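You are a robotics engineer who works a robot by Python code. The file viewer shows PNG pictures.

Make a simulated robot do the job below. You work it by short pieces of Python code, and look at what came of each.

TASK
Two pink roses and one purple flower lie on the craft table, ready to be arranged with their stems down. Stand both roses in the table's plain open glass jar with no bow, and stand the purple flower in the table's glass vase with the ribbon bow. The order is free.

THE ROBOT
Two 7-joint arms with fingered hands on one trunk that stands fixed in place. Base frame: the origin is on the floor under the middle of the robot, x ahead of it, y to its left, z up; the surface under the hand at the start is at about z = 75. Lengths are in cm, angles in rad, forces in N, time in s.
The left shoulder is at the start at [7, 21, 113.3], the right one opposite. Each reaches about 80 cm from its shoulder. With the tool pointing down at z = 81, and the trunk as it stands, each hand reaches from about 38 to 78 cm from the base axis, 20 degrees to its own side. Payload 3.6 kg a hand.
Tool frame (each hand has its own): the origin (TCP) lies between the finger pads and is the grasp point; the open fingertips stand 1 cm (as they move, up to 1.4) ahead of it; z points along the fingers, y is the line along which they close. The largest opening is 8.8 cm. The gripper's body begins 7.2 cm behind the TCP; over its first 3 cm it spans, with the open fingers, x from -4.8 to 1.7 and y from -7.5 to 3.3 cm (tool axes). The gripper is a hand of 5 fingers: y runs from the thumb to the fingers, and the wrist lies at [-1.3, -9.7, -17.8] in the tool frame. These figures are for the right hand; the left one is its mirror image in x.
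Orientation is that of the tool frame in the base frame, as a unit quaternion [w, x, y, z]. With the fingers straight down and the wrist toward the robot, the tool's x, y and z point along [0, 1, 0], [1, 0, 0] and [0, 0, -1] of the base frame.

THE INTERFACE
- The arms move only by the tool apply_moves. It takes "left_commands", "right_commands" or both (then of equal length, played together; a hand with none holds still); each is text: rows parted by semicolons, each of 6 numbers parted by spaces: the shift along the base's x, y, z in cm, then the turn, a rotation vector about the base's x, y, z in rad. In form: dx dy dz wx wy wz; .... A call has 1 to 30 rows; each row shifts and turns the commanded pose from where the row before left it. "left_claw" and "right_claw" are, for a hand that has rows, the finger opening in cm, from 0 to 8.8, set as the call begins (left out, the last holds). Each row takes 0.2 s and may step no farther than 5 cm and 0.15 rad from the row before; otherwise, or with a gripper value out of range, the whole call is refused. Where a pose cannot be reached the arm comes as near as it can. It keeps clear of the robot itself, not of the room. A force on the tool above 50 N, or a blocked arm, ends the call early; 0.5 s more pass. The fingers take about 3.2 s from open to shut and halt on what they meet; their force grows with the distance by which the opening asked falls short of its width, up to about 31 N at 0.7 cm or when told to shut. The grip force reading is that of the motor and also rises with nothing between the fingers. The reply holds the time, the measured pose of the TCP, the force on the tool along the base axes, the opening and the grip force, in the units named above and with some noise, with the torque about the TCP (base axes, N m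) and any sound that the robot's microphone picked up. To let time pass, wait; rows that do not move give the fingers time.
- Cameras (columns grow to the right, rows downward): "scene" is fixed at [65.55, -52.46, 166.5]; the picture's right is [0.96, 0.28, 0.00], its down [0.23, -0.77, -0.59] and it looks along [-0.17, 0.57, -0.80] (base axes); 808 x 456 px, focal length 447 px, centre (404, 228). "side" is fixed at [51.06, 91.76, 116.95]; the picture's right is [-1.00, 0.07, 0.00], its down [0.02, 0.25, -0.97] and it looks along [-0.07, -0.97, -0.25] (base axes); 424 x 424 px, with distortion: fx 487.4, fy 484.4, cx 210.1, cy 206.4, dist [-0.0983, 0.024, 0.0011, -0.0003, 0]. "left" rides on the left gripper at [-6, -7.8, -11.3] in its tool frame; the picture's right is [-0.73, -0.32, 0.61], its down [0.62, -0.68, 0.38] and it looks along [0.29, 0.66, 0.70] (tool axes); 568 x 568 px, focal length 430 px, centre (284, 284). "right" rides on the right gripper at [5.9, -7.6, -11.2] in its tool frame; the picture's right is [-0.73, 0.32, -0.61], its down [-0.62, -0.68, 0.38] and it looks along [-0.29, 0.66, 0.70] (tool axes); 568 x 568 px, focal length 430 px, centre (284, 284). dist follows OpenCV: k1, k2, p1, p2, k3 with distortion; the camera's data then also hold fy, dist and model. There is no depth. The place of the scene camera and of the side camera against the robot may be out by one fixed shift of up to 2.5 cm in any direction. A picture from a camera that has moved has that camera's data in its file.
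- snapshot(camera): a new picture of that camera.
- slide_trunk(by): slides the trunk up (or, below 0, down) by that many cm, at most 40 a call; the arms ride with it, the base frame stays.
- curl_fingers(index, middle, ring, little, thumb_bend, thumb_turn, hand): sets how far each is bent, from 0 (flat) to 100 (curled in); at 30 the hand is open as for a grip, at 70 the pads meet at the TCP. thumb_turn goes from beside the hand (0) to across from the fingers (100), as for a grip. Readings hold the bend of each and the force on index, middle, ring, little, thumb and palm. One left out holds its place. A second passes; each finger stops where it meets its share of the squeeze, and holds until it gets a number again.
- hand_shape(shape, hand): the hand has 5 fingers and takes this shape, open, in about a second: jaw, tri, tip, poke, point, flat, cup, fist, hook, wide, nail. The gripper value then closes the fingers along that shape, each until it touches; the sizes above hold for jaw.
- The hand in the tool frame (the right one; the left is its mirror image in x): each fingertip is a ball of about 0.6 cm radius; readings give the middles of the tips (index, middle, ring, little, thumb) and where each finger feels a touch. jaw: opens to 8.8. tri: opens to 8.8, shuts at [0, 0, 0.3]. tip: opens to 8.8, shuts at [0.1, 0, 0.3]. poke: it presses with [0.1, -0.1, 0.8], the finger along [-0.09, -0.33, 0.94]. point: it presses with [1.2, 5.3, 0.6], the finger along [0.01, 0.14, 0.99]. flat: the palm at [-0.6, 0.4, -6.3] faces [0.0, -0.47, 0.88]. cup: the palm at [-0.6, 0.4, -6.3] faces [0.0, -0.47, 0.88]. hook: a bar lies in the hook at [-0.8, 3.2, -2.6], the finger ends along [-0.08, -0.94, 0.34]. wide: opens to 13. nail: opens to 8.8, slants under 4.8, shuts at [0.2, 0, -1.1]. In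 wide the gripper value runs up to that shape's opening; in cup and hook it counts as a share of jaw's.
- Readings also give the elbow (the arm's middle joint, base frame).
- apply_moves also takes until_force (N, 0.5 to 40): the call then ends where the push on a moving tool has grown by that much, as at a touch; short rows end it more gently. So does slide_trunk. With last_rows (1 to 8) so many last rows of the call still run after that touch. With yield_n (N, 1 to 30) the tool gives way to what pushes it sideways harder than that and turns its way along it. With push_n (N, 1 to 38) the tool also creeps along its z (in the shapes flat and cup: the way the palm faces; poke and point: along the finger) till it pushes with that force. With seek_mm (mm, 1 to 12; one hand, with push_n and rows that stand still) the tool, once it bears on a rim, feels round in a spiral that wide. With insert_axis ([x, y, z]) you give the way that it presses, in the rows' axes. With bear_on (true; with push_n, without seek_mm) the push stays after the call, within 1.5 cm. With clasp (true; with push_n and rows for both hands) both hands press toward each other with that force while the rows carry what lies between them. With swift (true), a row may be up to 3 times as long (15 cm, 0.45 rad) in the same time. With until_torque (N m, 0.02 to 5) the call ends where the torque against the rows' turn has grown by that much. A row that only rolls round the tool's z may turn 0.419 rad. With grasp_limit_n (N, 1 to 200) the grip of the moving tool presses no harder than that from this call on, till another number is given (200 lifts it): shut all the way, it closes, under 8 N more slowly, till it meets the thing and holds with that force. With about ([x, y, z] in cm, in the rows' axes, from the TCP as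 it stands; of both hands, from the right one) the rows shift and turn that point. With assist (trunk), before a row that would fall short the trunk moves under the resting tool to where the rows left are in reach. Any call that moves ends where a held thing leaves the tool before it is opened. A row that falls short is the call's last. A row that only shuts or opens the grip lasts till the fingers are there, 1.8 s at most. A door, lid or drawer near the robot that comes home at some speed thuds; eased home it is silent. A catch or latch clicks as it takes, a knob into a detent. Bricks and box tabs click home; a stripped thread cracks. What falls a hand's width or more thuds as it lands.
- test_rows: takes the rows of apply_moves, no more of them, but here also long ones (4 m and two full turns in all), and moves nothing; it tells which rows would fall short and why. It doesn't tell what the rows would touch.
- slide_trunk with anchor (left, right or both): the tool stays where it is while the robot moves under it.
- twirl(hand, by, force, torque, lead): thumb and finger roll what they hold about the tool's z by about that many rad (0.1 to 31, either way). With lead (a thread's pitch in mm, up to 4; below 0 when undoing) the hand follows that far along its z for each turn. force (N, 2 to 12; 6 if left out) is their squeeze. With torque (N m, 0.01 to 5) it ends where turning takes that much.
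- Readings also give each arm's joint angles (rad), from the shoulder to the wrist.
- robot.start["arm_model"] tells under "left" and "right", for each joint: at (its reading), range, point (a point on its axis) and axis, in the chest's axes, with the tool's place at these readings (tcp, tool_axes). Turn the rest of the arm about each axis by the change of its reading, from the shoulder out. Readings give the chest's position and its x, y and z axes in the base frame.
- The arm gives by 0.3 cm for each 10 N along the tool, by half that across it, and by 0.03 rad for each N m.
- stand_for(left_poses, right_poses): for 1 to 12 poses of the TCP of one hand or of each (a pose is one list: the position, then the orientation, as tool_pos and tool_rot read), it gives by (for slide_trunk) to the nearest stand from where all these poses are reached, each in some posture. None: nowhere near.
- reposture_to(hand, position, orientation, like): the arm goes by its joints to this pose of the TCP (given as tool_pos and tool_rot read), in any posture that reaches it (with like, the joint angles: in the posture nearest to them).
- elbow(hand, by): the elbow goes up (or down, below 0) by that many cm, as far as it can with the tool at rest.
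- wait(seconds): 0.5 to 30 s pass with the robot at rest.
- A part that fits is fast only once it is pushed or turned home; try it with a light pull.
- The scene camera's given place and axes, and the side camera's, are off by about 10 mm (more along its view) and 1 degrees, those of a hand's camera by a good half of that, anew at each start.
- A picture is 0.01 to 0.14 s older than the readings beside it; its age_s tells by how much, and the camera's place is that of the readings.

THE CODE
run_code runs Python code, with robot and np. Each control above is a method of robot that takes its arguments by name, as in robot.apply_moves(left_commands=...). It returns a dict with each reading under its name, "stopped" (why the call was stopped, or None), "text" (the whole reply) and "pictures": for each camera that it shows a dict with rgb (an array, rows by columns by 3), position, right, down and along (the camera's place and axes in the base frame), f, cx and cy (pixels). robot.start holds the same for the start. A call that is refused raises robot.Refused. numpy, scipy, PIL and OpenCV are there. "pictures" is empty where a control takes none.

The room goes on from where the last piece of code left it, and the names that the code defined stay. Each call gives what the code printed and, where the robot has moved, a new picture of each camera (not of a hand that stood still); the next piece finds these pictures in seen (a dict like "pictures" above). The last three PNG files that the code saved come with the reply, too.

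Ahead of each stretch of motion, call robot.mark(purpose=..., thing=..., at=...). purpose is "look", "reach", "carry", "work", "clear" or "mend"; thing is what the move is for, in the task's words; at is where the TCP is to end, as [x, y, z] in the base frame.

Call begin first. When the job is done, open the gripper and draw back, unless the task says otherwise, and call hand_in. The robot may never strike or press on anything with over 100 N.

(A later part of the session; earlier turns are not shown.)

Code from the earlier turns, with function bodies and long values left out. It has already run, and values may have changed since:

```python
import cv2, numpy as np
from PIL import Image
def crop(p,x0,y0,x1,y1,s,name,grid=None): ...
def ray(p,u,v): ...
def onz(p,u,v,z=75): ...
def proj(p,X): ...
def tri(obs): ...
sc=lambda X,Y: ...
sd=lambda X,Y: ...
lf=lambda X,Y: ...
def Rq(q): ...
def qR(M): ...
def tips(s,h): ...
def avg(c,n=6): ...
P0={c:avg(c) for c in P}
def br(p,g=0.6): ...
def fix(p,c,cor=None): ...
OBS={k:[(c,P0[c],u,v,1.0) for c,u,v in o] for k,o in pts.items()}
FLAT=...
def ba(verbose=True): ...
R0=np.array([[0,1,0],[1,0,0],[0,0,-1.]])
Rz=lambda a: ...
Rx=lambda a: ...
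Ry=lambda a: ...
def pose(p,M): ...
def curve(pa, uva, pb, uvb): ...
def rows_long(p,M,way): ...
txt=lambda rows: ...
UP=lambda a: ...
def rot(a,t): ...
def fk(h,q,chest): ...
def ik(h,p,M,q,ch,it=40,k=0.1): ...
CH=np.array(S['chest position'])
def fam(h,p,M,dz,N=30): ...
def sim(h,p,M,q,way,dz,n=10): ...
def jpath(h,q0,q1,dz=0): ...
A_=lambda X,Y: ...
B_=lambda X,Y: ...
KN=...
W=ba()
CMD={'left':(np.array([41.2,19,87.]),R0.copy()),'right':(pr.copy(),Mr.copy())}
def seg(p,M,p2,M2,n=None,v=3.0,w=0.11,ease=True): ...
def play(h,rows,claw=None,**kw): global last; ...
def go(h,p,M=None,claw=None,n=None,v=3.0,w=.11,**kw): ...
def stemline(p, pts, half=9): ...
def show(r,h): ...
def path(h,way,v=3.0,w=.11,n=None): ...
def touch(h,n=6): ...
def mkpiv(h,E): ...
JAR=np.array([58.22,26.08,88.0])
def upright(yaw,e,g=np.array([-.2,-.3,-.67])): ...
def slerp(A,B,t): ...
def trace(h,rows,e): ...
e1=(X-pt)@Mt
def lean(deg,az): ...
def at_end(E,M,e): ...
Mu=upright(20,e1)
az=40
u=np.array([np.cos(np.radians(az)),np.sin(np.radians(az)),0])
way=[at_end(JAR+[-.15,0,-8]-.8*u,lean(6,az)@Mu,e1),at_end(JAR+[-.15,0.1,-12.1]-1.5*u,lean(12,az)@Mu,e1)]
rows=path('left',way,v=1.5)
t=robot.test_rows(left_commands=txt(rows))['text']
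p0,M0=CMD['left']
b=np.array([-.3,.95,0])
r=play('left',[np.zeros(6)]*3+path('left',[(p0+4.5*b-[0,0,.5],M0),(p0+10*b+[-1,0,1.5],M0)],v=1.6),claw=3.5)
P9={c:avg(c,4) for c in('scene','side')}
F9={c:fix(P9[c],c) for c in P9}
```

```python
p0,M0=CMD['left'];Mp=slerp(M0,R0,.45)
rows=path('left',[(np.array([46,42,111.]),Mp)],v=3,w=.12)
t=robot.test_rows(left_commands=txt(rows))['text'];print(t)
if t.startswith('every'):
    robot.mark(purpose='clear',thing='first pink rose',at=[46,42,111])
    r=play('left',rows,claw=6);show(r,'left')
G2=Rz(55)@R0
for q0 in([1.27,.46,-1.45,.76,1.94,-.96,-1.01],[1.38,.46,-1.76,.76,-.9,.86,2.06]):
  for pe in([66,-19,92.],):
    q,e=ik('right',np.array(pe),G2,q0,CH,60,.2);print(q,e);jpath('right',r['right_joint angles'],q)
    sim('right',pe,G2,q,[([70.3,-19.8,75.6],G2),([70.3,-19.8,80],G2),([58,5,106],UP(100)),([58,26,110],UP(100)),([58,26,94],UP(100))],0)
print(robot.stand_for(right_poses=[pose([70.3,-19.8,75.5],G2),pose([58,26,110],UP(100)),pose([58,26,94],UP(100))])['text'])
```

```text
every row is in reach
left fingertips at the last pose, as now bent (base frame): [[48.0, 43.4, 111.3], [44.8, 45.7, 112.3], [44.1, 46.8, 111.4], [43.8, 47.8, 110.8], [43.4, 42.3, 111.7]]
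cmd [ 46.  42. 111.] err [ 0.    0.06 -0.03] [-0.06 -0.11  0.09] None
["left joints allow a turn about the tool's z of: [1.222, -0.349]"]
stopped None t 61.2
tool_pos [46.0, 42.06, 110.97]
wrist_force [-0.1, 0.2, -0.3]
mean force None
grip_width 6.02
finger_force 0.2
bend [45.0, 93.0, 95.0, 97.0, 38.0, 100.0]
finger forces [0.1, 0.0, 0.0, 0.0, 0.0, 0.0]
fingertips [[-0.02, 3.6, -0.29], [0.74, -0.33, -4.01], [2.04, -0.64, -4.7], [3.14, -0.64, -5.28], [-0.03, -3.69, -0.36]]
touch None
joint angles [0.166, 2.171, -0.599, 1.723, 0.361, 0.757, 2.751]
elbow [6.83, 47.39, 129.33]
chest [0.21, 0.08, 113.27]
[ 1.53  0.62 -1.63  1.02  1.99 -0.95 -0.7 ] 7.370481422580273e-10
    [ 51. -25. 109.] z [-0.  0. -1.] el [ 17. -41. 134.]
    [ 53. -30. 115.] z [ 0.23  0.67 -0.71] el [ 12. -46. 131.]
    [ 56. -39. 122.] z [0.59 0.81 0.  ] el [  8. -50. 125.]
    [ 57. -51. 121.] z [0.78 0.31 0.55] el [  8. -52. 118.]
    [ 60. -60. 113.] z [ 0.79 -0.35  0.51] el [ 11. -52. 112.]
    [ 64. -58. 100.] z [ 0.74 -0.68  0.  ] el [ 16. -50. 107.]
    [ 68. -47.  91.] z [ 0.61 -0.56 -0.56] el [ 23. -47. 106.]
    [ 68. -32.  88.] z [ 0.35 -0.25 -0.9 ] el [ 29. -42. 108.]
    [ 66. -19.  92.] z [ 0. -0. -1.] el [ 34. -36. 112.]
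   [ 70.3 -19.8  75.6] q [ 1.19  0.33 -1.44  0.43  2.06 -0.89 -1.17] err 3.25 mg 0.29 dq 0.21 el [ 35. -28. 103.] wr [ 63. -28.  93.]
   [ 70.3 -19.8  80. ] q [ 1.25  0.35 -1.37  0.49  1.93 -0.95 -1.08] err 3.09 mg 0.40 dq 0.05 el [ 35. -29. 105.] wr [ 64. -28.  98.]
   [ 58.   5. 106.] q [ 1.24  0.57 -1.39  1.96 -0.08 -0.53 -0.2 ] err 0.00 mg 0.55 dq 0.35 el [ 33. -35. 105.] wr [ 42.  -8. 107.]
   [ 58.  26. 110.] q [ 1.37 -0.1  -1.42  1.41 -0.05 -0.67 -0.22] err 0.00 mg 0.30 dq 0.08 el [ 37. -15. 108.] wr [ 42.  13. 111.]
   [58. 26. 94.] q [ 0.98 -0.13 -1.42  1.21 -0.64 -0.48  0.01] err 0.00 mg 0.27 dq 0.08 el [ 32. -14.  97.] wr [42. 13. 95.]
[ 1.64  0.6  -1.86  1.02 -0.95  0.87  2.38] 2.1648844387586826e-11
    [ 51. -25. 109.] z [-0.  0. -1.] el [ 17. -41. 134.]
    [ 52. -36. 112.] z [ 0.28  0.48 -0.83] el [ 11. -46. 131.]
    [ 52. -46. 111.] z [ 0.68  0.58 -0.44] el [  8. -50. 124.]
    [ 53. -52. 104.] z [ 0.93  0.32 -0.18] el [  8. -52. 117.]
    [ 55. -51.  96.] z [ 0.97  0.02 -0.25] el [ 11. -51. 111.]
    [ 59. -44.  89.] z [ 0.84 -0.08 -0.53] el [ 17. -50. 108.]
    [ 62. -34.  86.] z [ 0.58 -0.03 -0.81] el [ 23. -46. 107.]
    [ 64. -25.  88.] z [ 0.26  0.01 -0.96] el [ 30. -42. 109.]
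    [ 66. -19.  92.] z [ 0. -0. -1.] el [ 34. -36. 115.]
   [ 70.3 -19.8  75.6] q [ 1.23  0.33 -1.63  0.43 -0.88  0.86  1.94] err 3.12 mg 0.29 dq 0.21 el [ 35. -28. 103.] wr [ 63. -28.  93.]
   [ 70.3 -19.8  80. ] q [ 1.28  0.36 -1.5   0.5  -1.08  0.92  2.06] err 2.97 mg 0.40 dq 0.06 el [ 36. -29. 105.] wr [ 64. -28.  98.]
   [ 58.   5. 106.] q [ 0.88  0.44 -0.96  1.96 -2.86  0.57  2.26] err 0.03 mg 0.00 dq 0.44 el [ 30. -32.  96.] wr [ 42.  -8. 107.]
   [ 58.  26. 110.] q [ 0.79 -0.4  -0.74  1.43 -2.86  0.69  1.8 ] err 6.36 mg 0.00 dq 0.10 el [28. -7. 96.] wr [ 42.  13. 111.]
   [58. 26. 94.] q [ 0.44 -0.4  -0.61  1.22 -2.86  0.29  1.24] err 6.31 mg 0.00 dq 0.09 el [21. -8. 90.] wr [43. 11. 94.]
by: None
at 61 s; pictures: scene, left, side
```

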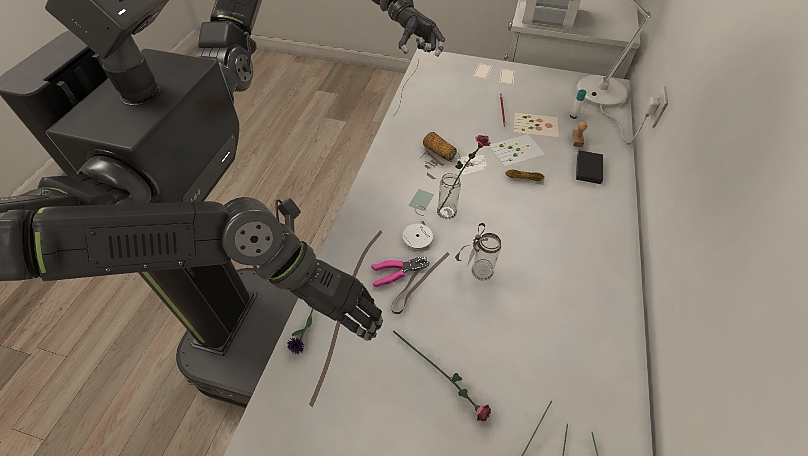

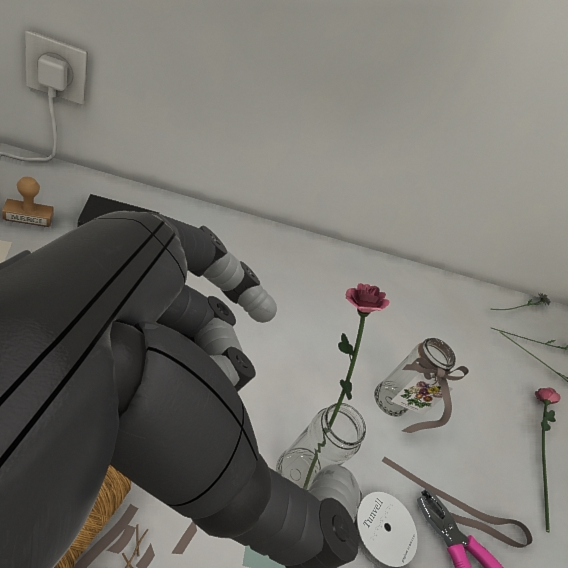

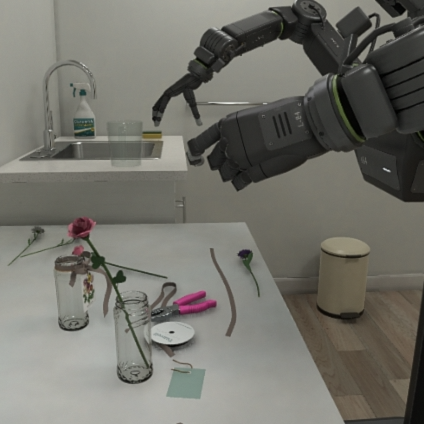

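```python
sp=[(275+x/12,295+y/12) for x,y in[(452,170),(427,245),(395,320),(368,385),(345,450),(305,535)]]
dp=[(230+x/14,240+y/14) for x,y in[(405,795),(398,700),(378,615),(345,535),(315,480),(288,432),(250,360),(222,280),(218,250)]]
Fs,Fd=fix(P9['scene'],'scene'),fix(P0['side'],'side')
print(curve(Fs,sp,Fd,dp))
print('leafA base',tri([(Fs,275+430/12,295+235/12),(Fd,230+288/14,240+432/14)]))
print('leafA tip',tri([(Fs,275+400/12,295+388/12),(Fd,230+185/14,240+278/14)]))
print('leafB tip',tri([(Fs,275+200/12,295+485/12),(Fd,230+305/14,240+165/14)]))
print('end',onz(Fd,*dp[0],75.18))
for dz in(6,10):
  for pe in([38,-11,86.],[42,-12,90.]):
    q,e=ik('right',np.array(pe),R0,[-.2,.4,-.6,2.18,-.21,-1.18,.66],CH+[0,0,dz],80,.2);print(dz,pe,q,e);jpath('right',r['right_joint angles'],q,dz)
  sim('right',pe,R0,q,[([35,-11,79],R0),([35,-11,75],R0),([35,-11,79],R0),([50,-3,98],slerp(R0,UP(85),.55)),([70.5,10,102],UP(85)),([70.5,10,89.5],UP(85))],dz)
```

```text
[[ 34.57 -10.88  75.66   0.  ]
 [ 33.06 -10.47  70.98   0.  ]
 [ 34.72 -14.06  75.63   0.  ]
 [ 32.56 -12.96  69.43   0.  ]
 [ 32.33 -14.01  68.5    0.02]
 [ 32.03 -15.61  67.75   0.  ]]
leafA base (array([ 34.77, -12.37,  75.89]), array([0., 0.]))
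leafA tip (array([ 35.97, -15.98,  77.27]), array([0.04, 0.04]))
leafB tip (array([ 33.51, -19.  ,  78.13]), array([0.01, 0.01]))
end [34.93  0.06 75.18]
6 [38, -11, 86.0] [-0.26 -0.28 -0.23  2.37 -0.35 -1.41 -0.05] 2.772306288793278
    [ 51. -25. 115.] z [-0.  0. -1.] el [ 17. -41. 140.]
    [ 51. -24. 114.] z [ 0.09  0.66 -0.74] el [ 14. -48. 133.]
    [ 51. -24. 116.] z [ 0.3   0.95 -0.12] el [ 11. -51. 124.]
    [ 52. -29. 116.] z [0.53 0.68 0.51] el [  8. -51. 114.]
    [ 51. -35. 113.] z [0.66 0.03 0.75] el [  5. -48. 104.]
    [ 49. -38. 104.] z [ 0.65 -0.61  0.46] el [  3. -41.  97.]
    [ 46. -35.  95.] z [ 0.5  -0.85 -0.17] el [  2. -32.  91.]
    [ 43. -25.  87.] z [ 0.29 -0.59 -0.76] el [  2. -22.  89.]
    [ 39. -11.  87.] z [ 0.08 -0.   -1.  ] el [  2. -12.  90.]
6 [42, -12, 90.0] [ 1.69  0.72 -2.17  2.33  0.59 -1.27  1.9 ] 2.8768923128148023e-09
    [ 51. -25. 115.] z [-0.  0. -1.] el [ 17. -41. 140.]
    [ 50. -28. 117.] z [ 0.21  0.69 -0.69] el [ 11. -46. 137.]
    [ 52. -31. 119.] z [0.58 0.81 0.01] el [  8. -50. 131.]
    [ 53. -34. 118.] z [0.85 0.32 0.43] el [  7. -51. 124.]
    [ 55. -33. 112.] z [ 0.96 -0.2   0.21] el [ 10. -52. 118.]
    [ 55. -26. 105.] z [ 0.9  -0.27 -0.35] el [ 15. -50. 115.]
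    [ 53. -17.  99.] z [ 0.62 -0.06 -0.79] el [ 21. -48. 114.]
    [ 47. -11.  94.] z [ 0.24  0.07 -0.97] el [ 27. -44. 116.]
    [ 42. -12.  90.] z [ 0. -0. -1.] el [ 32. -39. 121.]
   [ 35. -11.  79.] q [ 1.3   0.62 -2.25  2.27  0.19 -1.41  2.09] err 0.09 mg 0.00 dq 0.05 el [ 32. -37. 111.] wr [ 25. -12.  97.]
   [ 35. -11.  75.] q [ 1.08  0.67 -2.11  2.15  0.07 -1.38  1.97] err 0.02 mg 0.00 dq 0.02 el [ 29. -38. 106.] wr [ 25. -12.  93.]
   [ 35. -11.  79.] q [ 1.1   0.72 -2.03  2.27  0.13 -1.41  1.9 ] err 1.10 mg 0.00 dq 0.02 el [ 28. -39. 107.] wr [ 25. -12.  97.]
   [50. -3. 98.] q [ 2.11 -0.09 -2.55  2.19  0.37 -1.41  1.83] err 5.37 mg 0.00 dq 0.18 el [ 34. -17. 133.] wr [ 32.  -4. 107.]
   [ 70.5  10.  102. ] q [ 1.59 -0.   -2.22  1.17 -0.46 -0.76  0.92] err 0.00 mg 0.00 dq 0.15 el [ 38. -19. 118.] wr [ 52.   2. 103.]
   [70.5 10.  89.5] q [ 1.14 -0.08 -1.95  0.71 -1.02 -0.62  1.06] err 0.00 mg 0.32 dq 0.07 el [ 34. -16. 106.] wr [52.  2. 91.]
10 [38, -11, 86.0] [-0.27 -0.08 -0.29  2.28 -0.28 -1.4   0.17] 8.241485251653904e-13
    [ 51. -25. 119.] z [-0.  0. -1.] el [ 17. -41. 144.]
    [ 51. -24. 118.] z [ 0.09  0.66 -0.75] el [ 15. -47. 137.]
    [ 52. -25. 119.] z [ 0.32  0.94 -0.13] el [ 12. -51. 129.]
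    [ 53. -30. 119.] z [0.57 0.67 0.47] el [  9. -52. 120.]
    [ 53. -36. 115.] z [0.73 0.03 0.68] el [  6. -49. 111.]
    [ 50. -39. 106.] z [ 0.71 -0.59  0.38] el [  4. -44. 103.]
    [ 47. -35.  95.] z [ 0.53 -0.82 -0.23] el [  2. -36.  97.]
    [ 42. -25.  87.] z [ 0.26 -0.55 -0.79] el [  2. -27.  94.]
    [ 38. -11.  86.] z [ 0. -0. -1.] el [  2. -18.  93.]
10 [42, -12, 90.0] [ 0.06  0.29 -0.48  2.28 -0.03 -1.41  0.55] 7.183931846800937
    [ 51. -25. 119.] z [-0.  0. -1.] el [ 17. -41. 144.]
    [ 51. -24. 119.] z [ 0.11  0.66 -0.74] el [ 14. -47. 139.]
    [ 52. -25. 122.] z [ 0.34  0.93 -0.12] el [ 12. -50. 132.]
    [ 54. -29. 123.] z [0.59 0.65 0.48] el [ 10. -52. 124.]
    [ 54. -35. 120.] z [0.75 0.01 0.67] el [  9. -51. 116.]
    [ 54. -37. 112.] z [ 0.77 -0.55  0.33] el [  9. -48. 108.]
    [ 52. -33. 102.] z [ 0.67 -0.69 -0.28] el [  9. -43. 102.]
    [ 49. -23.  95.] z [ 0.46 -0.4  -0.79] el [ 10. -36.  97.]
    [ 45. -10.  93.] z [ 0.19  0.1  -0.98] el [ 12. -29.  94.]
   [ 35. -11.  79.] q [-0.36  0.14 -0.4   2.15 -0.29 -1.18  0.45] err 5.76 mg 0.00 dq 0.06 el [ -1. -24.  94.] wr [ 25. -12.  97.]
   [ 35. -11.  75.] q [-0.35  0.17 -0.42  2.02 -0.3  -1.06  0.53] err 0.00 mg 0.25 dq 0.01 el [ -1. -25.  94.] wr [ 25. -12.  93.]
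   [ 35. -11.  79.] q [-0.34  0.18 -0.43  2.15 -0.28 -1.19  0.5 ] err 0.00 mg 0.22 dq 0.01 el [ -1. -25.  94.] wr [ 25. -12.  97.]
   [50. -3. 98.] q [ 0.15  0.12 -0.73  2.12 -0.54 -1.11 -0.21] err 0.00 mg 0.19 dq 0.08 el [ 14. -23.  93.] wr [ 32.  -4. 107.]
   [ 70.5  10.  102. ] q [ 0.81 -0.03 -0.92  1.07 -0.69 -0.25 -0.3 ] err 0.00 mg 0.37 dq 0.16 el [ 30. -18. 104.] wr [ 52.   2. 103.]
   [70.5 10.  89.5] q [ 0.84 -0.4   0.19  0.2  -0.76  0.5  -1.31] err 1.16 mg 0.00 dq 0.28 el [ 30. -10. 107.] wr [52.  1. 91.]
at 61 s; pictures: none, as the robot has not moved
```

```python
pe=np.array([35.5,-11.3,84.]);q,e=ik('right',pe,R0,[-.3,.15,-.4,2.2,-.28,-1.3,.4],CH+[0,0,10],80,.1);print(q,e)
robot.mark(purpose='reach',thing='purple flower',at=[34.6,-11.6,75.0])
r=robot.slide_trunk(by=10)
CMD['left']=(CMD['left'][0]+[0,0,10],CMD['left'][1])
r=robot.hand_shape(shape='nail',hand='right')
r=robot.reposture_to(hand='right',position=[float(a) for a in pe],orientation=qR(R0),like=[float(a) for a in q]);show(r,'right')
CMD['right']=(pe.copy(),R0.copy())
```

```text
[-0.36  0.02 -0.33  2.29 -0.28 -1.33  0.27] 1.1991351291458868e-11
stopped None t 68.3
tool_pos [35.63, -11.34, 84.08]
wrist_force [0.2, -0.3, 0.7]
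mean force None
grip_width 8.78
finger_force 0.1
bend [30.0, 93.0, 95.0, 96.0, 30.0, 97.0]
finger forces [0.0, 0.0, 0.0, 0.1, 0.0, 0.1]
fingertips [[0.13, 4.91, 0.1], [-0.66, -0.26, -3.95], [-2.15, -0.68, -4.73], [-3.07, -0.76, -5.11], [0.01, -4.99, 0.06]]
touch None
joint angles [-0.361, 0.012, -0.323, 2.302, -0.272, -1.325, 0.257]
elbow [-1.54, -20.51, 93.54]
chest [0.11, 0.27, 123.33]
at 68 s; pictures: scene, right, left, side
```

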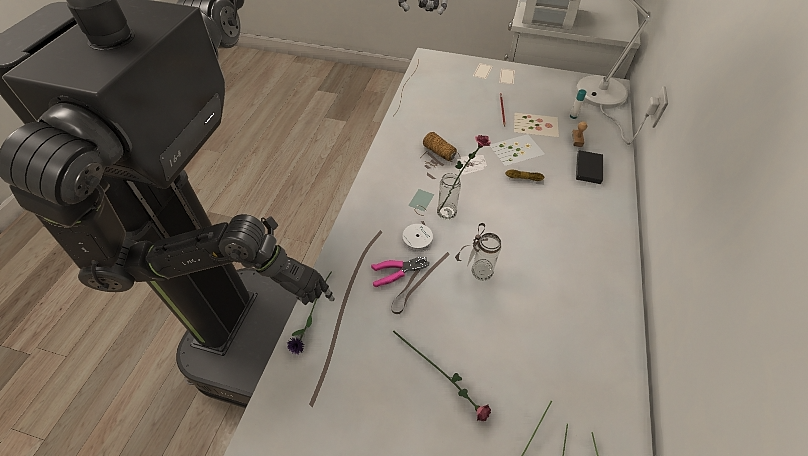

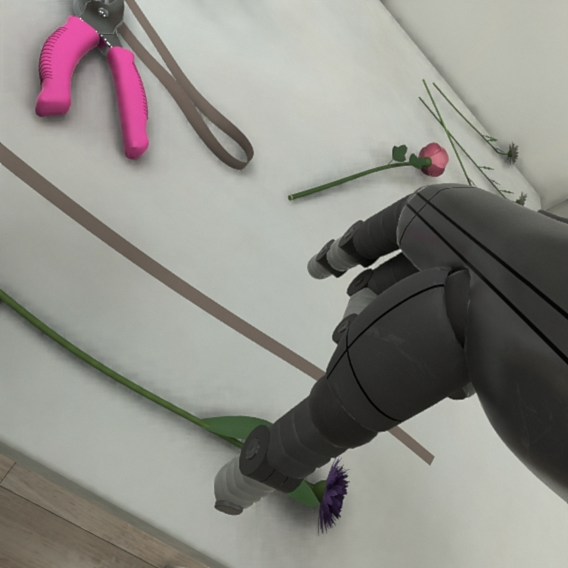

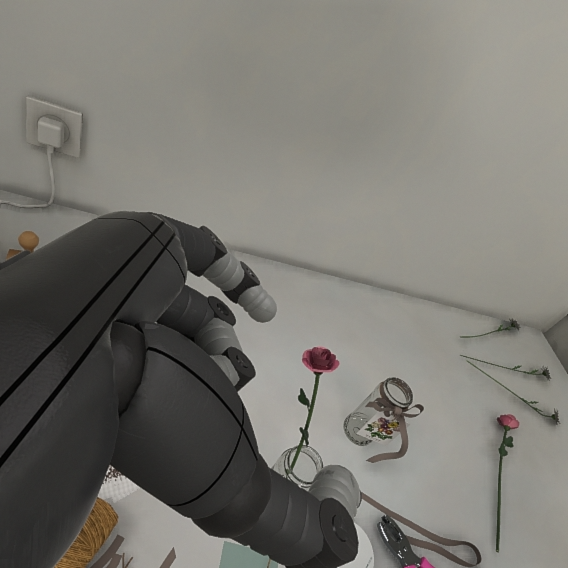

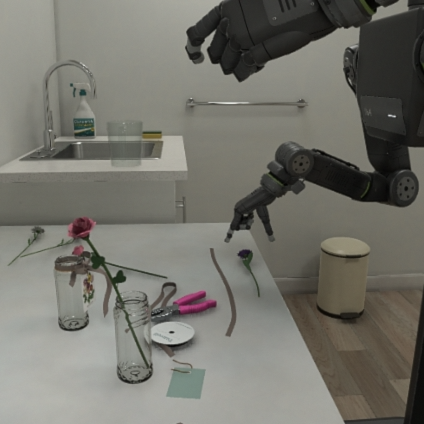

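```python
S10=r;Q1={c:avg(c,5) for c in('scene','side','right')}
crop(br(Q1['right'],.8),270,60,550,220,4,'a.png',20)
crop(br(Q1['right'],.7),140,370,450,545,4,'b.png',20)
crop(br(Q1['scene'],.7),280,255,400,415,7,'c.png',10)
f=fix(Q1['right'],'right')
for k in('r2end','r2head','d1','d2','d3','plier','phead'):print(k,proj(f,W[k]))
print(proj(f,tips(r,'right')),proj(fix(Q1['scene'],'scene'),tips(r,'right')),proj(fix(Q1['side'],'side'),tips(r,'right')))
```

```text
r2end [290.81 198.15]
r2head [436.13 161.76]
d1 [406.07  85.93]
d2 [423.85  98.11]
d3 [429.88  86.62]
plier [ 39.42 105.6 ]
phead [326.49 498.6 ]
[[318.53 265.9 ]
 [377.02 339.61]
 [427.22 372.57]
 [457.1  389.46]
 [228.77 487.19]] [[332.04 298.68]
 [304.57 286.48]
 [299.06 290.21]
 [296.5  293.03]
 [288.67 288.37]] [[226.51 239.64]
 [249.54 220.84]
 [250.48 215.66]
 [250.25 212.96]
 [270.47 238.44]]
at 68 s; pictures: a.png, b.png, c.png
```

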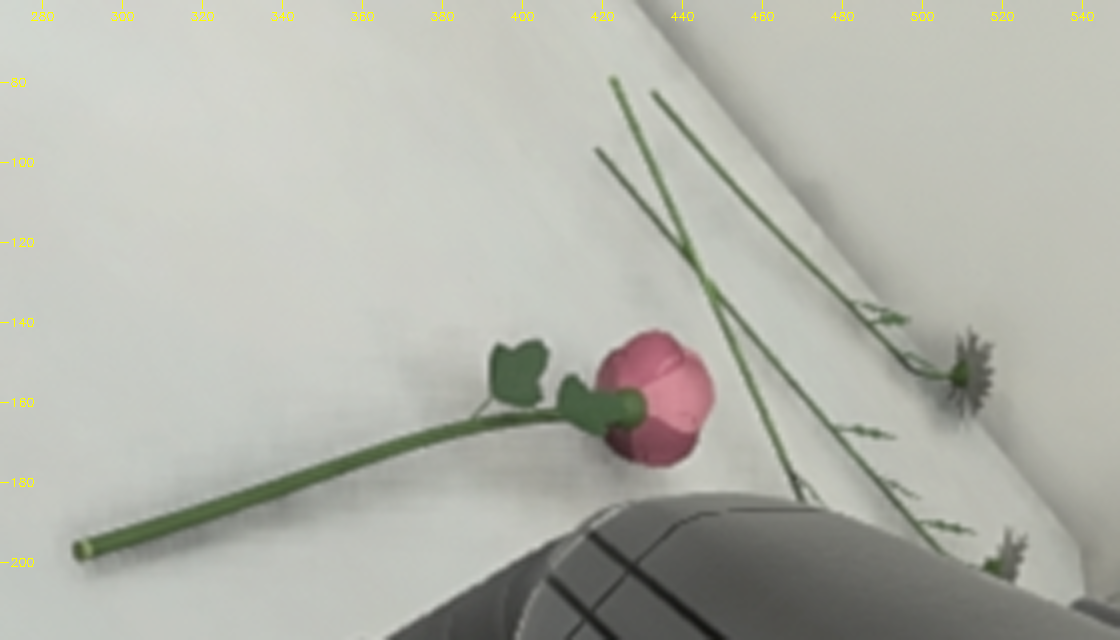

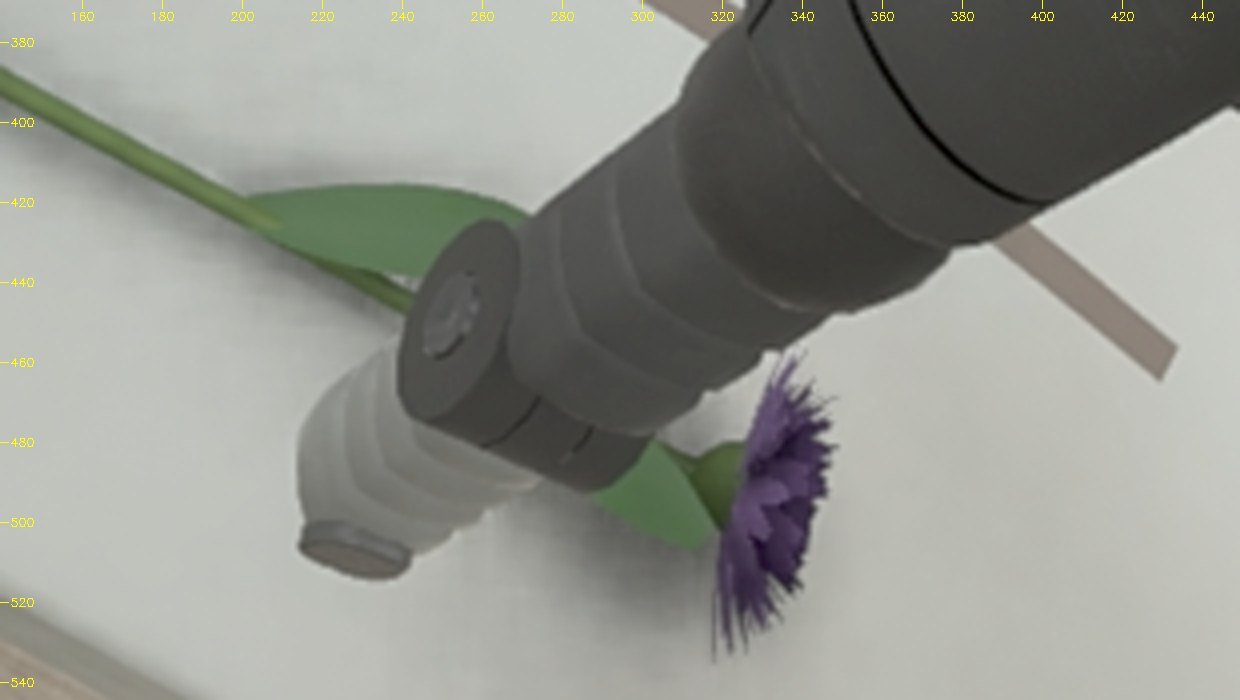

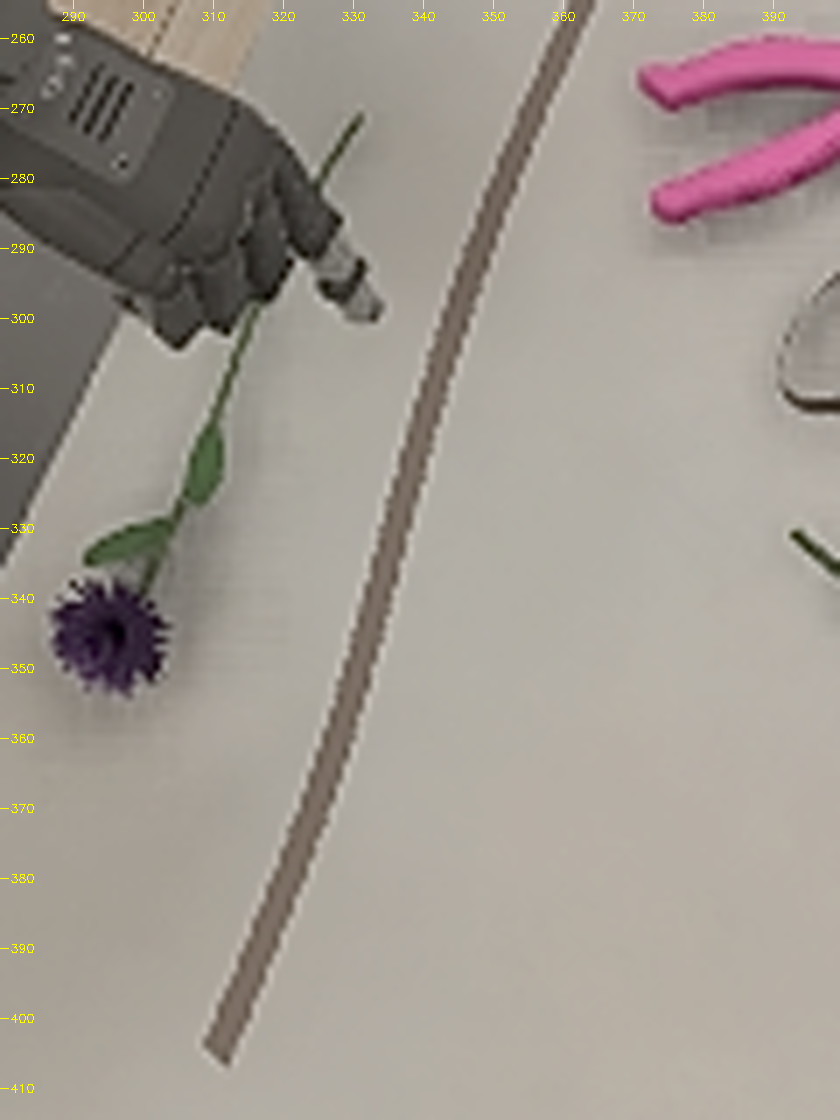

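```python
for k in('d1','d2','d3'):FLAT.pop(k,None)
Rr=Q1['right'];A_=lambda X,Y:(270+X/4,60+Y/4);B_=lambda X,Y:(140+X/4,370+Y/4);C_=lambda X,Y:(280+X/7,255+Y/7)
OBS['d1'].append(('right',Rr,*A_(613,77),1));OBS['d2'].append(('right',Rr,*A_(596,148),1));OBS['d3'].append(('right',Rr,*A_(653,91),1))
OBS['r2end'].append(('right',Rr,*A_(82,550),1));OBS['r2head'].append(('right',Rr,*A_(657,398),2))
OBS['r2head']=[(c,p,u,v,3 if c=='side' else s) for c,p,u,v,s in OBS['r2head']]
OBS['rib2c']=[('right',Rr,*B_(1170,364),1),('scene',Q1['scene'],*C_(215,1058),1),('side',Q1['side'],212,248.7,1.5)];FLAT['rib2c']=.05
OBS['pend']=[('scene',Q1['scene'],*C_(362,115),1),('side',P0['side'],*dp[0],1)];FLAT['pend']=.18
T=tips(r,'right');KN+=[('scene',Q1['scene'],T[0],*C_(366,307),1),('right',Rr,T[0],318.7,267.5,3)]
W=ba()
FQ={c:fix(Q1[c],c) for c in Q1}
l=stemline(Rr,[(5,298),(50,332),(100,366),(145,392),(175,408),(200,422),(238,443)],7)
s=[C_(*a) for a in[(362,115),(320,183),(255,305),(232,365),(212,425),(180,510),(165,545),(145,590)]]
print(curve(FQ['right'],l,FQ['scene'],s));print(curve(FQ['right'],l,fix(P0['side'],'side'),dp))
```

```text
r1end [41.93 32.86 75.28] [ 0.1 -0.   0.1 -1.1 -0.6  0. ]
r1head [41.94  7.38 77.2 ] [ 0.  0.  0. -0.]
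r2end [ 53.94 -11.    75.4 ] [ 0.   0.1 -0.3 -0.2 -0.2  0.1]
r2head [ 75.8  -23.58  77.13] [-0.4  0.1  0.7  2.9  0.2 -0.3 -0.1 -0.1]
phead [ 35.04 -20.59  77.16] [-0.1 -0.  -0.1  0. ]
spool [52.72 15.55 76.32] [-0.1  0.   0.1  0.4  0.1  0.2 -0.1 -0.3]
card1 [48.74 32.54 75.12] [-0.3 -0.2 -0.1 -0.1 -0.   0. ]
card2 [53.48 31.73 75.13] [ 0.2 -0.4  0.1  0.1  0.2 -0.1]
card3 [47.56 25.54 75.2 ] [-0.2  0.6 -0.3  0.5 -0.1 -0.1  0.2  0.2]
jartop [58.19 26.03 88.03] [-0.3  0.1  0.1  0.1 -0.1 -0.1]
vasetop [70.51  9.79 87.81] [-0.4  0.2 -0.2 -0.1 -0.1  0. ]
jarbot [58.24 26.29 75.41] [ 0.2  0.   0.1 -0. ]
vasebot [70.58 10.06 75.53] [ 0.3 -0.   0.2  0. ]
ribend [61.39 13.23 75.1 ] [ 0.4 -0.2  0.4  0.6 -0.3 -0.5]
rib2a [43.85 15.4  75.13] [-0.2 -0.2 -0.1  0.1  0.  -0. ]
rib2b [ 41.61 -30.71  75.13] [ 0.  0.  0. -0.]
plier [44.14  3.7  75.86] [-0. -0. -0.  0.]
d1 [ 88.22 -18.14  78.12] [ 0.1 -0.1  0.   0.3 -0.  -0.2]
d2 [ 92.28 -20.59  74.99] [ 0.1  0.  -0.1  0.1  0.1 -0.1]
d3 [ 96.5  -21.31  76.39] [-0.  -0.1  0.2  0.  -0.1 -0. ]
twine [77.11 45.17 75.82] [ 0.1 -0.2  0.1  0. ]
card4 [52.31 24.74 75.14] [ 0.2  0.1 -0.2 -0.1]
rib2c [ 42.51 -30.86  75.16] [-0.3  0.2  0.4  0.2 -0.6 -0.5]
pend [35.01  0.11 75.26] [-0.1 -0.  -0.   0. ]
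scene [0.4 0.2]; scene [ 0.3 -0.2]; scene [-0.  -0.1]; side [-0.1 -0.3]; side [0.1 0.1]; side [-0.4  0.3]; side [ 0.3 -0.5]; side [ 0.6 -0.1]; right [ 1.  -0.5]; right [ 0.5 -1. ]; right [1.2 0.6]; right [-2.2  1.3]; left [0.3 1.9]; left [-0.3 -0.5]; left [1. 1.]; left [ 0.2 -3.1]; side [0.1 0.2]; side [-0.   0.1]; scene [ 0.2 -0.2]; scene [-0.1  0.2]; scene [-0.6 -0.1]; right [-0.  -1.4]; scene [ 1.93 -0.58 -1.12] [1.59 0.68 0.74]
side [-0.57 -1.4   0.5 ] [ 0.01  0.06 -0.11]
left [-0.37 -0.67 -0.02] [ 0.06 -0.04  0.4 ]
right [-0.37 -0.07 -1.42] [-0.26 -0.08  0.26]
table 75.08073799435358
[[ 34.85  -1.91  75.49   0.01]
 [ 34.64  -4.26  75.54   0.02]
 [ 34.53  -6.88  75.74   0.  ]
 [ 34.58  -9.26  75.95   0.01]
 [ 34.7  -10.94  75.99   0.  ]
 [ 34.85 -12.42  76.01   0.  ]
 [ 35.04 -14.75  76.15   0.  ]]
[[ 34.77  -1.94  75.7    0.  ]
 [ 34.59  -4.25  75.69   0.  ]
 [ 34.53  -6.88  75.74   0.01]
 [ 34.62  -9.29  75.83   0.  ]
 [ 34.74 -10.97  75.88   0.  ]
 [ 34.87 -12.44  75.95   0.01]
 [ 35.06 -14.77  76.12   0.  ]]
at 68 s; pictures: none, as the robot has not moved
```

```python
GP=Rz(5)@Rx(-1)@R0;g=np.array([34.78,-11.55,75.93])
r=play('right',path('right',[(g-GP@[.2,0,2.5],GP),(g-GP@[.2,0,-0.45],GP)],n=14),claw=1.3);show(r,'right')
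Q2={c:avg(c,5) for c in('scene','side','right')};FQ2={c:fix(Q2[c],c) for c in Q2}
pt,Mt=np.array(r['right_tool_pos']),Rq(r['right_tool_rot'])
cp=curve(FQ['right'],l,fix(P0['side'],'side'),dp)[:,:3]
im=cv2.resize(br(Q2['right'],.7)['rgb'][260:440,190:370],None,fx=5,fy=5,interpolation=cv2.INTER_CUBIC)
for uv in proj(FQ2['right'],tips(r,'right')): cv2.circle(im,tuple(int(v) for v in (uv-(190,260))*5),3,(255,0,0),-1)
for uv in proj(FQ2['right'],cp): cv2.circle(im,tuple(int(v) for v in (uv-(190,260))*5),3,(255,255,0),-1)
Image.fromarray(im).save('a.png')
l2=stemline(Q2['right'],proj(FQ2['right'],cp[:5]),9)
for f,q in((FQ['scene'],s),(fix(P0['side'],'side'),dp)):
    c=curve(FQ2['right'],l2,f,q);print(np.c_[c,(c[:,:3]-pt)@Mt])
```

```text
cmd [ 34.8  -11.76  75.48] err [-0.1  -0.04 -0.03] [ 0.02  0.21 -0.06] None
["right joints allow a turn about the tool's z of: [0.524, -4.887]"]
stopped None t 71.7
tool_pos [34.7, -11.8, 75.45]
wrist_force [0.0, 0.0, 0.0]
mean force None
grip_width 1.22
finger_force 0.1
bend [72.0, 93.0, 95.0, 96.0, 50.0, 100.0]
finger forces [0.0, 0.0, 0.0, 0.0, 0.0, 0.0]
fingertips [[0.15, 1.38, -1.05], [-0.66, -0.26, -3.95], [-2.13, -0.61, -4.67], [-3.11, -0.69, -5.23], [0.19, -1.28, -1.07]]
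touch None
joint angles [-0.356, 0.223, -0.41, 2.059, -0.22, -1.054, 0.438]
elbow [-1.12, -26.63, 93.87]
chest [0.11, 0.26, 123.28]
[[ 34.81  -1.88  75.39   0.02   9.87   0.96  -0.11]
 [ 34.6   -4.22  75.43   0.02   7.56   0.55  -0.11]
 [ 34.47  -6.89  75.6    0.01   4.91   0.2   -0.23]
 [ 34.52  -9.3   75.76   0.     2.5    0.03  -0.35]
 [ 34.65 -10.98  75.81   0.01   0.82   0.02  -0.37]]
[[ 34.75  -1.9   75.47   0.     9.86   0.91  -0.19]
 [ 34.54  -4.24  75.51   0.01   7.54   0.49  -0.19]
 [ 34.47  -6.89  75.6    0.     4.91   0.19  -0.23]
 [ 34.55  -9.32  75.71   0.01   2.48   0.07  -0.3 ]
 [ 34.68 -10.99  75.77   0.     0.8    0.05  -0.34]]
at 72 s; pictures: scene, right, side, a.png
```

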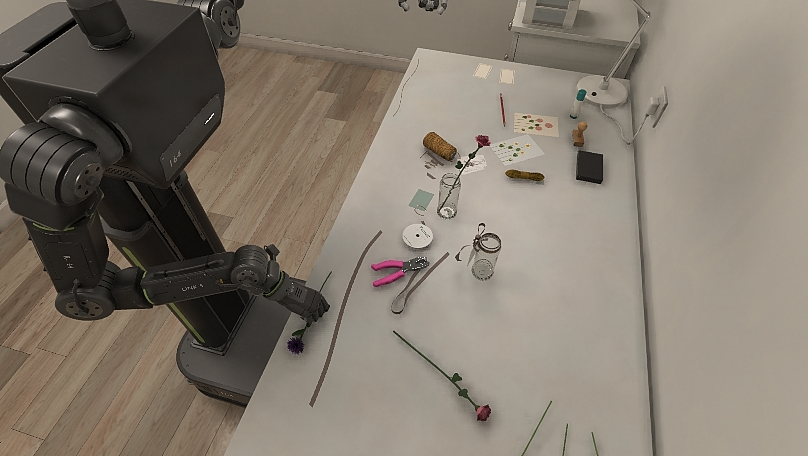

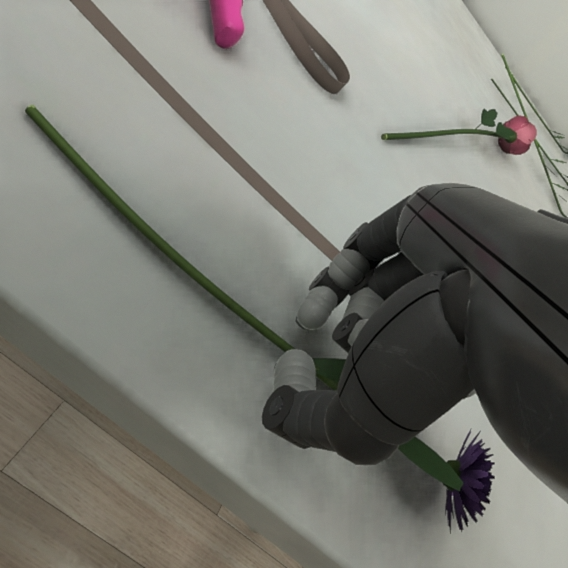

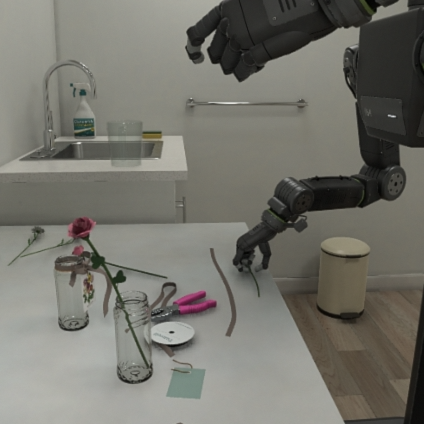

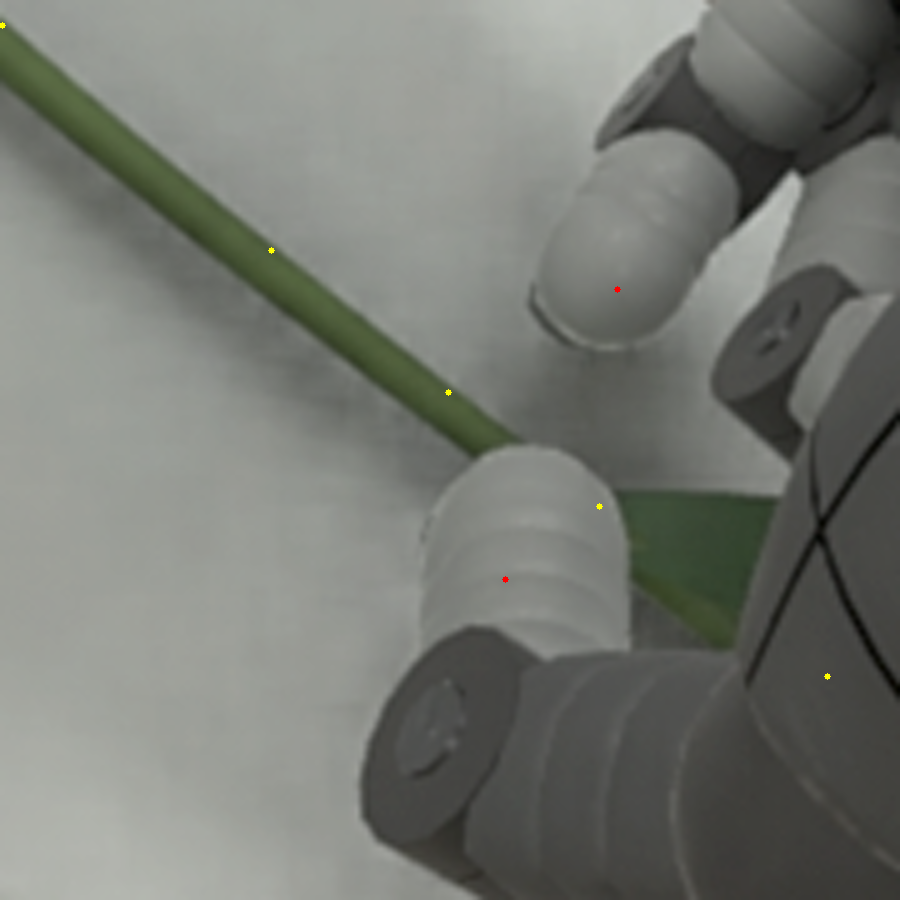

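```python
r=go('right',CMD['right'][0]+GP@[0.1,.12,.52],n=2,until_force=4)
print(np.array(r['right_tool_pos'])-pt)
r=play('right',[np.zeros(6)]*6,claw=0,grasp_limit_n=6);show(r,'right')
A1=avg('right',3)
crop(br(A1,.7),190,260,370,440,5,'a.png',20)
```

```text
cmd [ 34.91 -11.66  74.96] err [ 0.02 -0.06 -0.01] [ 0.02  0.21 -0.06] None
["right joints allow a turn about the tool's z of: [0.524, -4.887]"]
[ 0.23  0.08 -0.5 ]
cmd [ 34.91 -11.66  74.96] err [ 0.02 -0.05 -0.02] [ 0.1   0.13 -0.06] None
["right joints allow a turn about the tool's z of: [0.524, -4.887]"]
stopped None t 74.6
tool_pos [34.93, -11.71, 74.94]
wrist_force [0.7, 0.5, -0.6]
mean force [-0.07, 0.23, 0.12]
grip_width 0.0
finger_force 6.0
bend [76.0, 99.0, 100.0, 100.0, 52.0, 100.0]
finger forces [5.8, 0.0, 0.1, 0.0, 5.8, 0.0]
fingertips [[0.31, 0.37, -1.07], [-0.7, -0.31, -4.83], [-2.13, -0.54, -5.32], [-2.98, -0.62, -5.8], [0.23, -0.71, -1.22]]
touch [[0.01, -0.03, -0.59], None, None, None, [0.05, -0.3, -0.63]]
joint angles [-0.354, 0.22, -0.412, 2.04, -0.225, -1.04, 0.442]
elbow [-0.98, -26.46, 94.09]
chest [0.11, 0.26, 123.28]
at 75 s; pictures: scene, right, side, a.png
```

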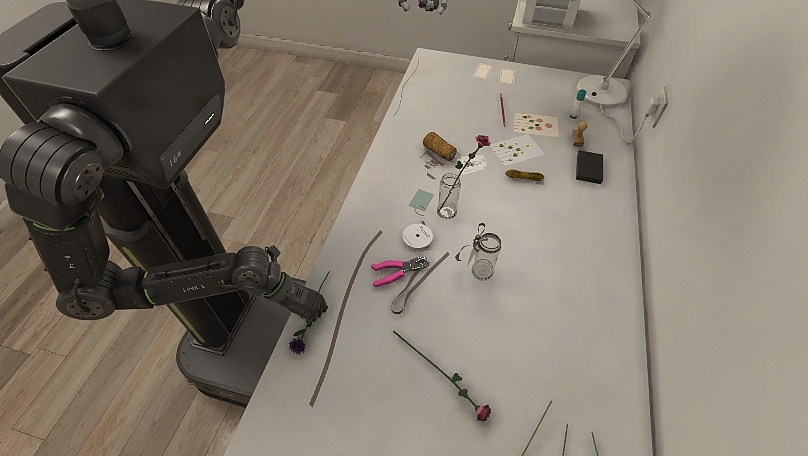

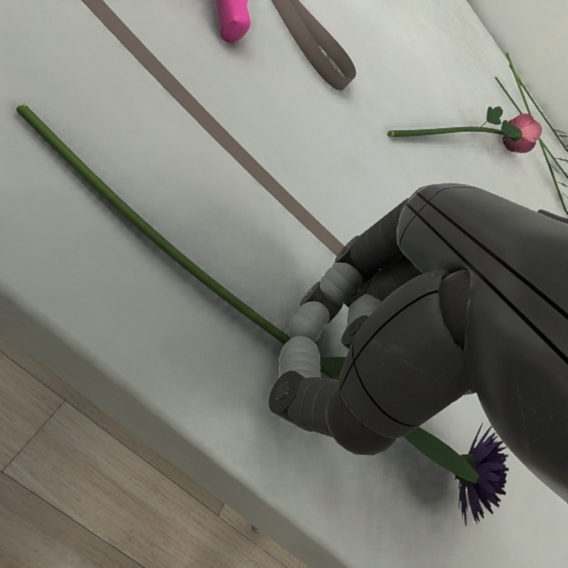

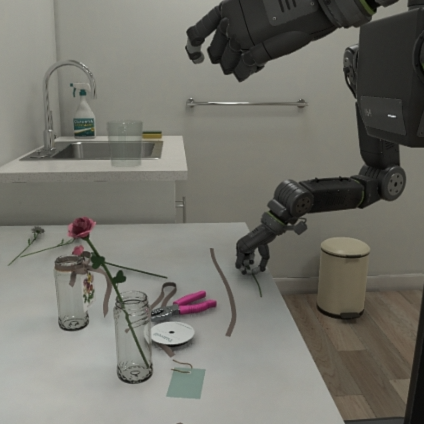

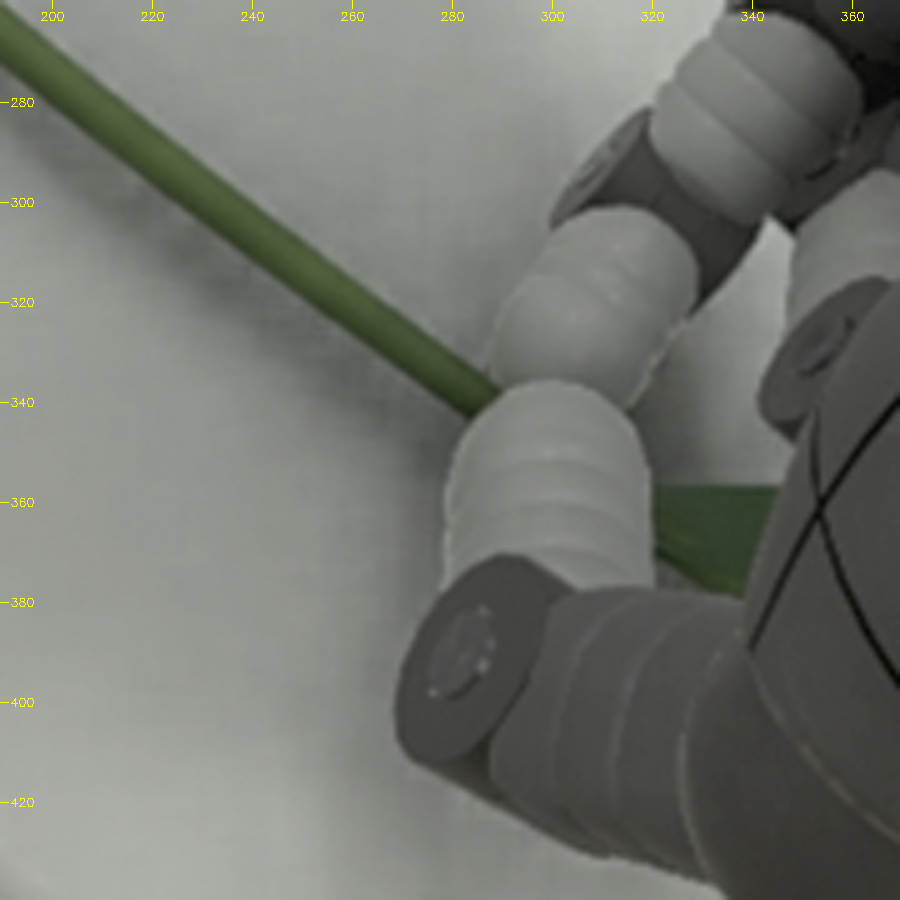

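```python
robot.mark(purpose='carry',thing='purple flower',at=[70.5,9.9,89.3])
r=play('right',[np.r_[x,0,z,0,0,0] for x,z in((0,.4),(0,.7),(.1,.8),(.2,.8),(.3,.8))]);show(r,'right')
Q3={c:avg(c,4) for c in('scene','side','right')};FQ3={c:fix(Q3[c],c) for c in Q3}
crop(br(Q3['scene'],.7),275,255,355,365,8,'c.png',10)
crop(br(Q3['side'],.7),220,205,290,305,9,'b.png',10)
crop(br(Q3['side'],.8),40,235,130,335,10,'a.png',10)
```

```text
cmd [ 35.51 -11.66  78.46] err [-0.12 -0.03 -0.01] [ 0.02  0.21 -0.06] None
["right joints allow a turn about the tool's z of: [0.524, -4.887]"]
stopped None t 76.1
tool_pos [35.39, -11.69, 78.45]
wrist_force [-0.6, 0.1, -0.1]
mean force None
grip_width 0.0
finger_force 6.2
bend [76.0, 100.0, 100.0, 100.0, 52.0, 100.0]
finger forces [5.5, 0.1, 0.1, 0.0, 5.6, 0.0]
fingertips [[0.31, 0.37, -1.07], [-0.7, -0.2, -4.9], [-2.06, -0.31, -5.48], [-3.13, -0.42, -5.9], [0.23, -0.71, -1.22]]
touch [[0.18, 0.02, -0.55], None, None, None, [0.05, -0.32, -0.64]]
joint angles [-0.33, 0.22, -0.407, 2.147, -0.197, -1.164, 0.407]
elbow [-0.12, -26.6, 93.69]
chest [0.11, 0.26, 123.28]
at 76 s; pictures: scene, right, side, c.png, b.png, a.png
```

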